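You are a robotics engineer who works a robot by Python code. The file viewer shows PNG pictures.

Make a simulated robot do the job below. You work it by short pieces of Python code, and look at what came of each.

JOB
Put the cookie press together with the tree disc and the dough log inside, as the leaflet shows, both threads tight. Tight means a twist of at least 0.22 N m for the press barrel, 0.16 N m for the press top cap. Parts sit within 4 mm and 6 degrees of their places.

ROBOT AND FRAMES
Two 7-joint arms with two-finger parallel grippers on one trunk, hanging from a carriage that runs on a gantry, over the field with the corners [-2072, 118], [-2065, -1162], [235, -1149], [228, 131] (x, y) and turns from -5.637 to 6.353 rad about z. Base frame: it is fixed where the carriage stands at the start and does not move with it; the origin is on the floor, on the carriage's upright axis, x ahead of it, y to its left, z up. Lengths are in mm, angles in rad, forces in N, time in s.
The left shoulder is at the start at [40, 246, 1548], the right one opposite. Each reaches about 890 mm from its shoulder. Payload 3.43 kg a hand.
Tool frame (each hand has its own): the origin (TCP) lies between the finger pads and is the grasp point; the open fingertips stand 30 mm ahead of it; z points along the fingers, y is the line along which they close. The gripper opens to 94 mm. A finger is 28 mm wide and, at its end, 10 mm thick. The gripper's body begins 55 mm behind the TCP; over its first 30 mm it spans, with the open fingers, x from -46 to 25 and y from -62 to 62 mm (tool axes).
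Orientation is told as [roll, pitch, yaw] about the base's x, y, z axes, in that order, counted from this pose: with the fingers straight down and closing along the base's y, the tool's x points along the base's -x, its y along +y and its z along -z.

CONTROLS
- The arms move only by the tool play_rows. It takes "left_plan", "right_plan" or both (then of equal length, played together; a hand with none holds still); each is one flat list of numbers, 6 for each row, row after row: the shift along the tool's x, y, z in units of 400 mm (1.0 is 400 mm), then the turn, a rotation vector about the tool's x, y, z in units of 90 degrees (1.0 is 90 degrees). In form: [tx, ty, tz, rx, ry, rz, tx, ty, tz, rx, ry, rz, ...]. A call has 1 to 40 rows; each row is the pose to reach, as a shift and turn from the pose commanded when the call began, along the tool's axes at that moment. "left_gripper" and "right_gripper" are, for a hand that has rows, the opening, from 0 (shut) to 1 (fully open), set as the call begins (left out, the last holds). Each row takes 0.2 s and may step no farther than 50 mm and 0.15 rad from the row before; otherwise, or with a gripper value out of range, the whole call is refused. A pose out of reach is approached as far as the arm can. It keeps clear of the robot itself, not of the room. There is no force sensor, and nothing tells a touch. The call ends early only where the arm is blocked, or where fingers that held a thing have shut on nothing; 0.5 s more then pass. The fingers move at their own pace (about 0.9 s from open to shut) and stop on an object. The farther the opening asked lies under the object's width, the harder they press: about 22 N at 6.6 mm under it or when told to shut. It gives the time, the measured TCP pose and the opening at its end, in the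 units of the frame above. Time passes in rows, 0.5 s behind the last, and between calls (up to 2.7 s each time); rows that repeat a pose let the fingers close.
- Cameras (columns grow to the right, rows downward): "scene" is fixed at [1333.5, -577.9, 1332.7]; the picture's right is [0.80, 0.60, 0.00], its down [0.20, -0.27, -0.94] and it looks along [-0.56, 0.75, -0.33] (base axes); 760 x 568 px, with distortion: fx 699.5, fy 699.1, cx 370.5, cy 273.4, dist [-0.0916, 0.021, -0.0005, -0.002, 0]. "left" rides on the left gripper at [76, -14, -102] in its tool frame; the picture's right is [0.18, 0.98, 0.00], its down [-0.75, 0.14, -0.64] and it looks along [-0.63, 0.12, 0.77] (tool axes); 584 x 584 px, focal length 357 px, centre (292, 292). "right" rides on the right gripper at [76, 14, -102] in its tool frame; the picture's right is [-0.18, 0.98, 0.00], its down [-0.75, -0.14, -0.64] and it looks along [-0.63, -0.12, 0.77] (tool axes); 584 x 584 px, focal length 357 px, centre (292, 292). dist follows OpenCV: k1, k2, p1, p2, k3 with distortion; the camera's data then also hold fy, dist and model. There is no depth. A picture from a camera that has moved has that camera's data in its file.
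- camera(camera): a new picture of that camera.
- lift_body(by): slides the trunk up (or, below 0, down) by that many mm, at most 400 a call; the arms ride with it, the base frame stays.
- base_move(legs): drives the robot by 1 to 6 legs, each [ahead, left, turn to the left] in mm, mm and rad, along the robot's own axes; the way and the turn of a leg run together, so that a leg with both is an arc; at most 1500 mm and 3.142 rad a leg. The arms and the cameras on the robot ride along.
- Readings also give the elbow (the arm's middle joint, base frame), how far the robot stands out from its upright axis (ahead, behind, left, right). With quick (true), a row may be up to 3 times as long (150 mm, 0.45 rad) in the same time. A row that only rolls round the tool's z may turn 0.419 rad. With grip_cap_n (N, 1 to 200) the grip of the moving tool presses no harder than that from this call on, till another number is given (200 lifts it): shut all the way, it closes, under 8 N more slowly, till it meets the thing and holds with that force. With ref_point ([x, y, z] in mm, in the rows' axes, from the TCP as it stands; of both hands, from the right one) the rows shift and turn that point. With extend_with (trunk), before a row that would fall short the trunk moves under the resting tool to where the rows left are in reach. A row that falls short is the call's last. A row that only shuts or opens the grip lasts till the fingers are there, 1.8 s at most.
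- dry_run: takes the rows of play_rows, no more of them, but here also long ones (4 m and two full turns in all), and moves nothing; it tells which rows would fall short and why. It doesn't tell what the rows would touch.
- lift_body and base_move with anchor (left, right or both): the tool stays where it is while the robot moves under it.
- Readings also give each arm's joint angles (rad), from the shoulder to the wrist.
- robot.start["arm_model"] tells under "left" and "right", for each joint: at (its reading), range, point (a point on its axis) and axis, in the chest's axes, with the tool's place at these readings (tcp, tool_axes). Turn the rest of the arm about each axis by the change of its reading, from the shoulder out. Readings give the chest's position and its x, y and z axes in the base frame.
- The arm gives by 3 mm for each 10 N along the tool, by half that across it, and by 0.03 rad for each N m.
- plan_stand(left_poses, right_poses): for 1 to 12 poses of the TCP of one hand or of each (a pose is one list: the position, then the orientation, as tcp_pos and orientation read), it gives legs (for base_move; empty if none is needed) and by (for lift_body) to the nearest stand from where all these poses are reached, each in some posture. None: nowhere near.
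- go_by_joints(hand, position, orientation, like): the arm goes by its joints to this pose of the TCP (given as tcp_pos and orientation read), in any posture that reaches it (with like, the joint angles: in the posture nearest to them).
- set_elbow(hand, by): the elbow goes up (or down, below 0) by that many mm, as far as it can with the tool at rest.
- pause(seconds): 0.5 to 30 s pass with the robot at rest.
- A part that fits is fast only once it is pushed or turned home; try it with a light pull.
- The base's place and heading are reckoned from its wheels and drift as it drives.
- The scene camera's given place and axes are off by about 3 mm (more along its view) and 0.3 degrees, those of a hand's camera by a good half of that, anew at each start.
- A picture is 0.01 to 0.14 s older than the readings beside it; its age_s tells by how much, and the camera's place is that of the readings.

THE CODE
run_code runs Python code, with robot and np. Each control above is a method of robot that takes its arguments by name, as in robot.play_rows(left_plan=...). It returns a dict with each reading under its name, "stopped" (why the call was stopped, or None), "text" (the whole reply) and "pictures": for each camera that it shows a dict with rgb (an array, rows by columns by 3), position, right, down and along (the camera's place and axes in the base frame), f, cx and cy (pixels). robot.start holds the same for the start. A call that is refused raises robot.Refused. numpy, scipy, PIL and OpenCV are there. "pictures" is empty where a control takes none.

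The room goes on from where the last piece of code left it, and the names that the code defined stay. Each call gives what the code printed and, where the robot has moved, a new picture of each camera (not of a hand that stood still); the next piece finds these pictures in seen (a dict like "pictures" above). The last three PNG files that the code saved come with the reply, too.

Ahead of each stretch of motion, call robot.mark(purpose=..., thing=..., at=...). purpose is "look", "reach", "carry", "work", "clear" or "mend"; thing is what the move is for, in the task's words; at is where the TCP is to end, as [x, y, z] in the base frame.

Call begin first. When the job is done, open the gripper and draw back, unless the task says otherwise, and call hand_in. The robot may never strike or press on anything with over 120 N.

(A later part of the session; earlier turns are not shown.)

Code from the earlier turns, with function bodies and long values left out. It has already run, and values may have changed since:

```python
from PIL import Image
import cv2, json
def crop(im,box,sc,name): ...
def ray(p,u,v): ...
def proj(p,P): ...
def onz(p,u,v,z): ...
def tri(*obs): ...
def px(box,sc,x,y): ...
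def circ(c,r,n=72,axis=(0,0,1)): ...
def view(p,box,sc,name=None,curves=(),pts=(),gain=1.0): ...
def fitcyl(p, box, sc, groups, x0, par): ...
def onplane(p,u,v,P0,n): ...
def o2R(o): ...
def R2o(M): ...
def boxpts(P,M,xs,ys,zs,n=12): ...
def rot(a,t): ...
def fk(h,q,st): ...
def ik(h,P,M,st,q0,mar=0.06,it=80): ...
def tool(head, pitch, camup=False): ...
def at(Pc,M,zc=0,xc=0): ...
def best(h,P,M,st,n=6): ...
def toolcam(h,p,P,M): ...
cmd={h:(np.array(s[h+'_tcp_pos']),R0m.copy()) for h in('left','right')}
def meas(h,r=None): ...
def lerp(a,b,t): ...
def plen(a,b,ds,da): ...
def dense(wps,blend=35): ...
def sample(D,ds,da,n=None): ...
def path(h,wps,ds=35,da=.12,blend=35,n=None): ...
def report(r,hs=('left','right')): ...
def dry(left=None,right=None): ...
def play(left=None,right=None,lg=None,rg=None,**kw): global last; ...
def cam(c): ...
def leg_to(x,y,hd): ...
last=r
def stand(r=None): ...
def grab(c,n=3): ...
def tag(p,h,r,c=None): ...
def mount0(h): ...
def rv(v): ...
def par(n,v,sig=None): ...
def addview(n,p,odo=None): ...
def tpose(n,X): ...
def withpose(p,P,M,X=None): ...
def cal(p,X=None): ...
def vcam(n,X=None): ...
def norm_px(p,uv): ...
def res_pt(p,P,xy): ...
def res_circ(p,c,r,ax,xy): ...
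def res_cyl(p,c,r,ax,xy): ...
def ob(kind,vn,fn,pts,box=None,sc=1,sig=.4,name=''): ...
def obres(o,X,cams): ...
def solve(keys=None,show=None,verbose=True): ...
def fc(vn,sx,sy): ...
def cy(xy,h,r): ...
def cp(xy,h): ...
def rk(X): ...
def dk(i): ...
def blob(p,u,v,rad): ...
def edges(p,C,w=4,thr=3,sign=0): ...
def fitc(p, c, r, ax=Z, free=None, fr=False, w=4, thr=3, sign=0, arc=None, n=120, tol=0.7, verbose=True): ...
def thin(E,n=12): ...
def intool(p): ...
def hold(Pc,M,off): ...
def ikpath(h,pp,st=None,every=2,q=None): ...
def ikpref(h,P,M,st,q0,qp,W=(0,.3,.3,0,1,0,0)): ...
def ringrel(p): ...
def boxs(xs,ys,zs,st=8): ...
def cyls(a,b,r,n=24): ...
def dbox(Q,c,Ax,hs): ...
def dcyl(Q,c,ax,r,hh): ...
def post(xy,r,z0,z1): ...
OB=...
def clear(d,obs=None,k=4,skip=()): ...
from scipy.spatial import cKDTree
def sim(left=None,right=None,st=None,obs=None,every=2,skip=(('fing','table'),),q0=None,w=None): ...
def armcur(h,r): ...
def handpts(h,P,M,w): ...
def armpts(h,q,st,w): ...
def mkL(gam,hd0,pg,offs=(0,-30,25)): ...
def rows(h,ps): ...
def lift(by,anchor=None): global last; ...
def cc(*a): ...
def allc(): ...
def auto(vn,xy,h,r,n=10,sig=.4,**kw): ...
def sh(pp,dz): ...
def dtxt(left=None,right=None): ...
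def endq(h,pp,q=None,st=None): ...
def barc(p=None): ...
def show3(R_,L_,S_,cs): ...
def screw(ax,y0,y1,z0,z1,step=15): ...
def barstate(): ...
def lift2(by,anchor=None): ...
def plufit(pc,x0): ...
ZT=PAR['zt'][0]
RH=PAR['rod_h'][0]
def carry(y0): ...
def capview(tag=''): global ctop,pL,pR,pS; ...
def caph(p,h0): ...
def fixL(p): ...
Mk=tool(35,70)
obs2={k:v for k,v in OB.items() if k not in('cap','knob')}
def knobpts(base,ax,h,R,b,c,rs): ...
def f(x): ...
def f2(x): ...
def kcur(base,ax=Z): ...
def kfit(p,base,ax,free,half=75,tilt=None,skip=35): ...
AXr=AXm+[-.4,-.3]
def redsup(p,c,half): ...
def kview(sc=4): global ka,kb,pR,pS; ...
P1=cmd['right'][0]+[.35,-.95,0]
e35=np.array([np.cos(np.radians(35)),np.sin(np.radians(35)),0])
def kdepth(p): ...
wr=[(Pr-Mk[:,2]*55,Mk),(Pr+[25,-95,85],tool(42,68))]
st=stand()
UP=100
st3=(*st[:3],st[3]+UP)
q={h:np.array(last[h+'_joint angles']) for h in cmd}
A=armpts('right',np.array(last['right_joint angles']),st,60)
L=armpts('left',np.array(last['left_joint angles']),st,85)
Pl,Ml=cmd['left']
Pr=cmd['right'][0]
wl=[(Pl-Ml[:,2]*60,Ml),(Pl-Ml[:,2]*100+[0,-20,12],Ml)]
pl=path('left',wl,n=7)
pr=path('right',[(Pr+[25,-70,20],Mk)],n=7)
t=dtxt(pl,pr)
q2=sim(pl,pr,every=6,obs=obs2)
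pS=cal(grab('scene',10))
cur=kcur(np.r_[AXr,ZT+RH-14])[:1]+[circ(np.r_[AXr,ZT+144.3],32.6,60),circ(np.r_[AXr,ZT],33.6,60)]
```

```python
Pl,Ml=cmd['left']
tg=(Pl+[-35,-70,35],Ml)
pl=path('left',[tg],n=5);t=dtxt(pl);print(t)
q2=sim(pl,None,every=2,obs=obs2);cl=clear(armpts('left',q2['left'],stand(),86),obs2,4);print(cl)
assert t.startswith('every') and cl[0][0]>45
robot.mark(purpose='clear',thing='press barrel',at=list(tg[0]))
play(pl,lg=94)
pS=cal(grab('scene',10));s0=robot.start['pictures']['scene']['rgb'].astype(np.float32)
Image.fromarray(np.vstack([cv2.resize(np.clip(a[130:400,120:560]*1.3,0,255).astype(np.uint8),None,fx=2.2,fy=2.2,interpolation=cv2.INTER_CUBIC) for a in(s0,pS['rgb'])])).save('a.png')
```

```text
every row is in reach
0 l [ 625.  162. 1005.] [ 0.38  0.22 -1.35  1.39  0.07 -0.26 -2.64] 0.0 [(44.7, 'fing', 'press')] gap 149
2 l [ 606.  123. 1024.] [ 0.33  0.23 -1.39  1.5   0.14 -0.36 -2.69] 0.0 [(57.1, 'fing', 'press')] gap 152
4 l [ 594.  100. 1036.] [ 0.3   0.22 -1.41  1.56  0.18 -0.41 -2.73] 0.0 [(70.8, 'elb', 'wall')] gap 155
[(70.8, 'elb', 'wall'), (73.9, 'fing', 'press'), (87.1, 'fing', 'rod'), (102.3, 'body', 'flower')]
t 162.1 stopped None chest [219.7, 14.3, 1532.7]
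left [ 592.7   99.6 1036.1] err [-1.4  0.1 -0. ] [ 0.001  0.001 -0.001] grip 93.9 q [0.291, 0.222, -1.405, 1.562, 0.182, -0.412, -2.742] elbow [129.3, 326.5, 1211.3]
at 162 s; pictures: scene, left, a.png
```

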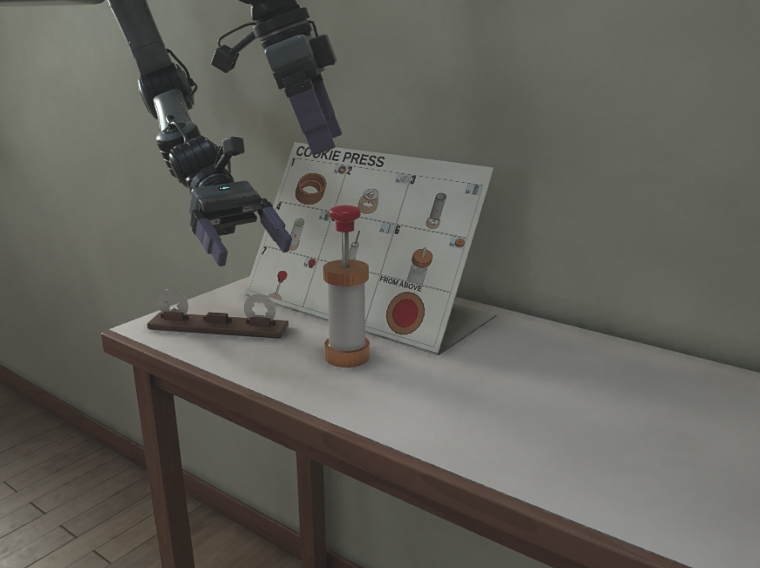

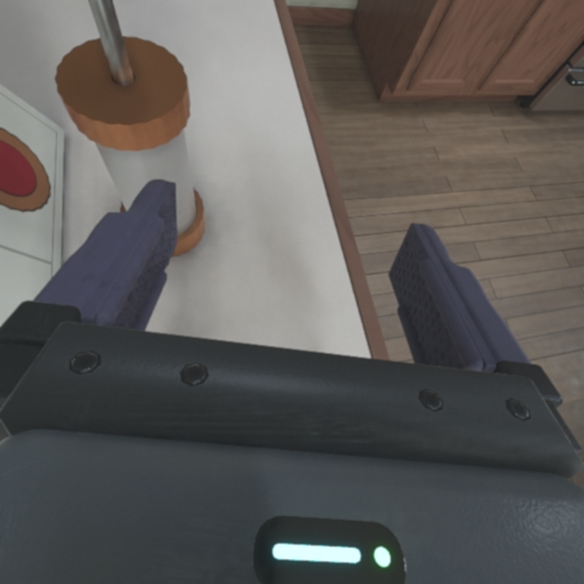

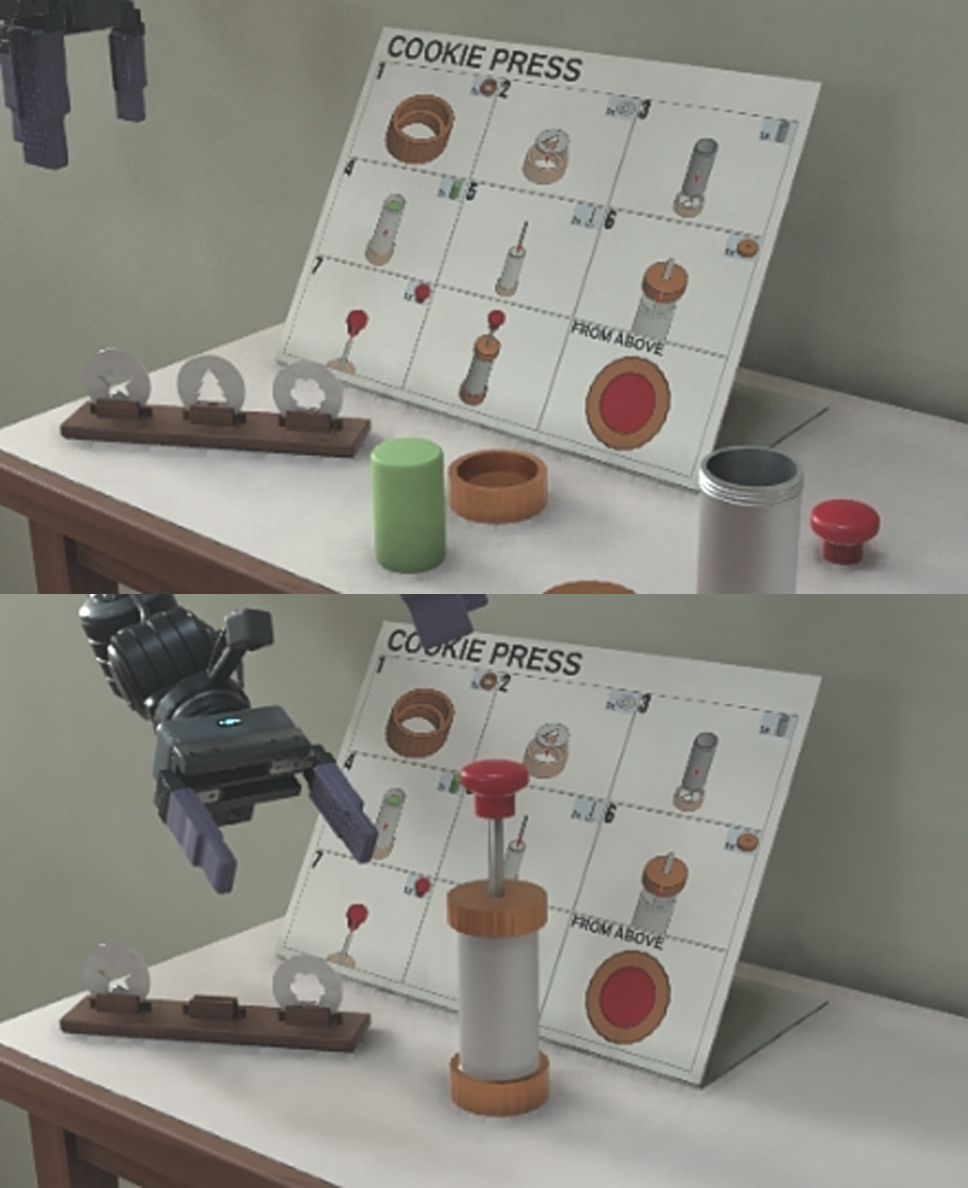

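Request:
hand_in()

```text
Handed in.
```

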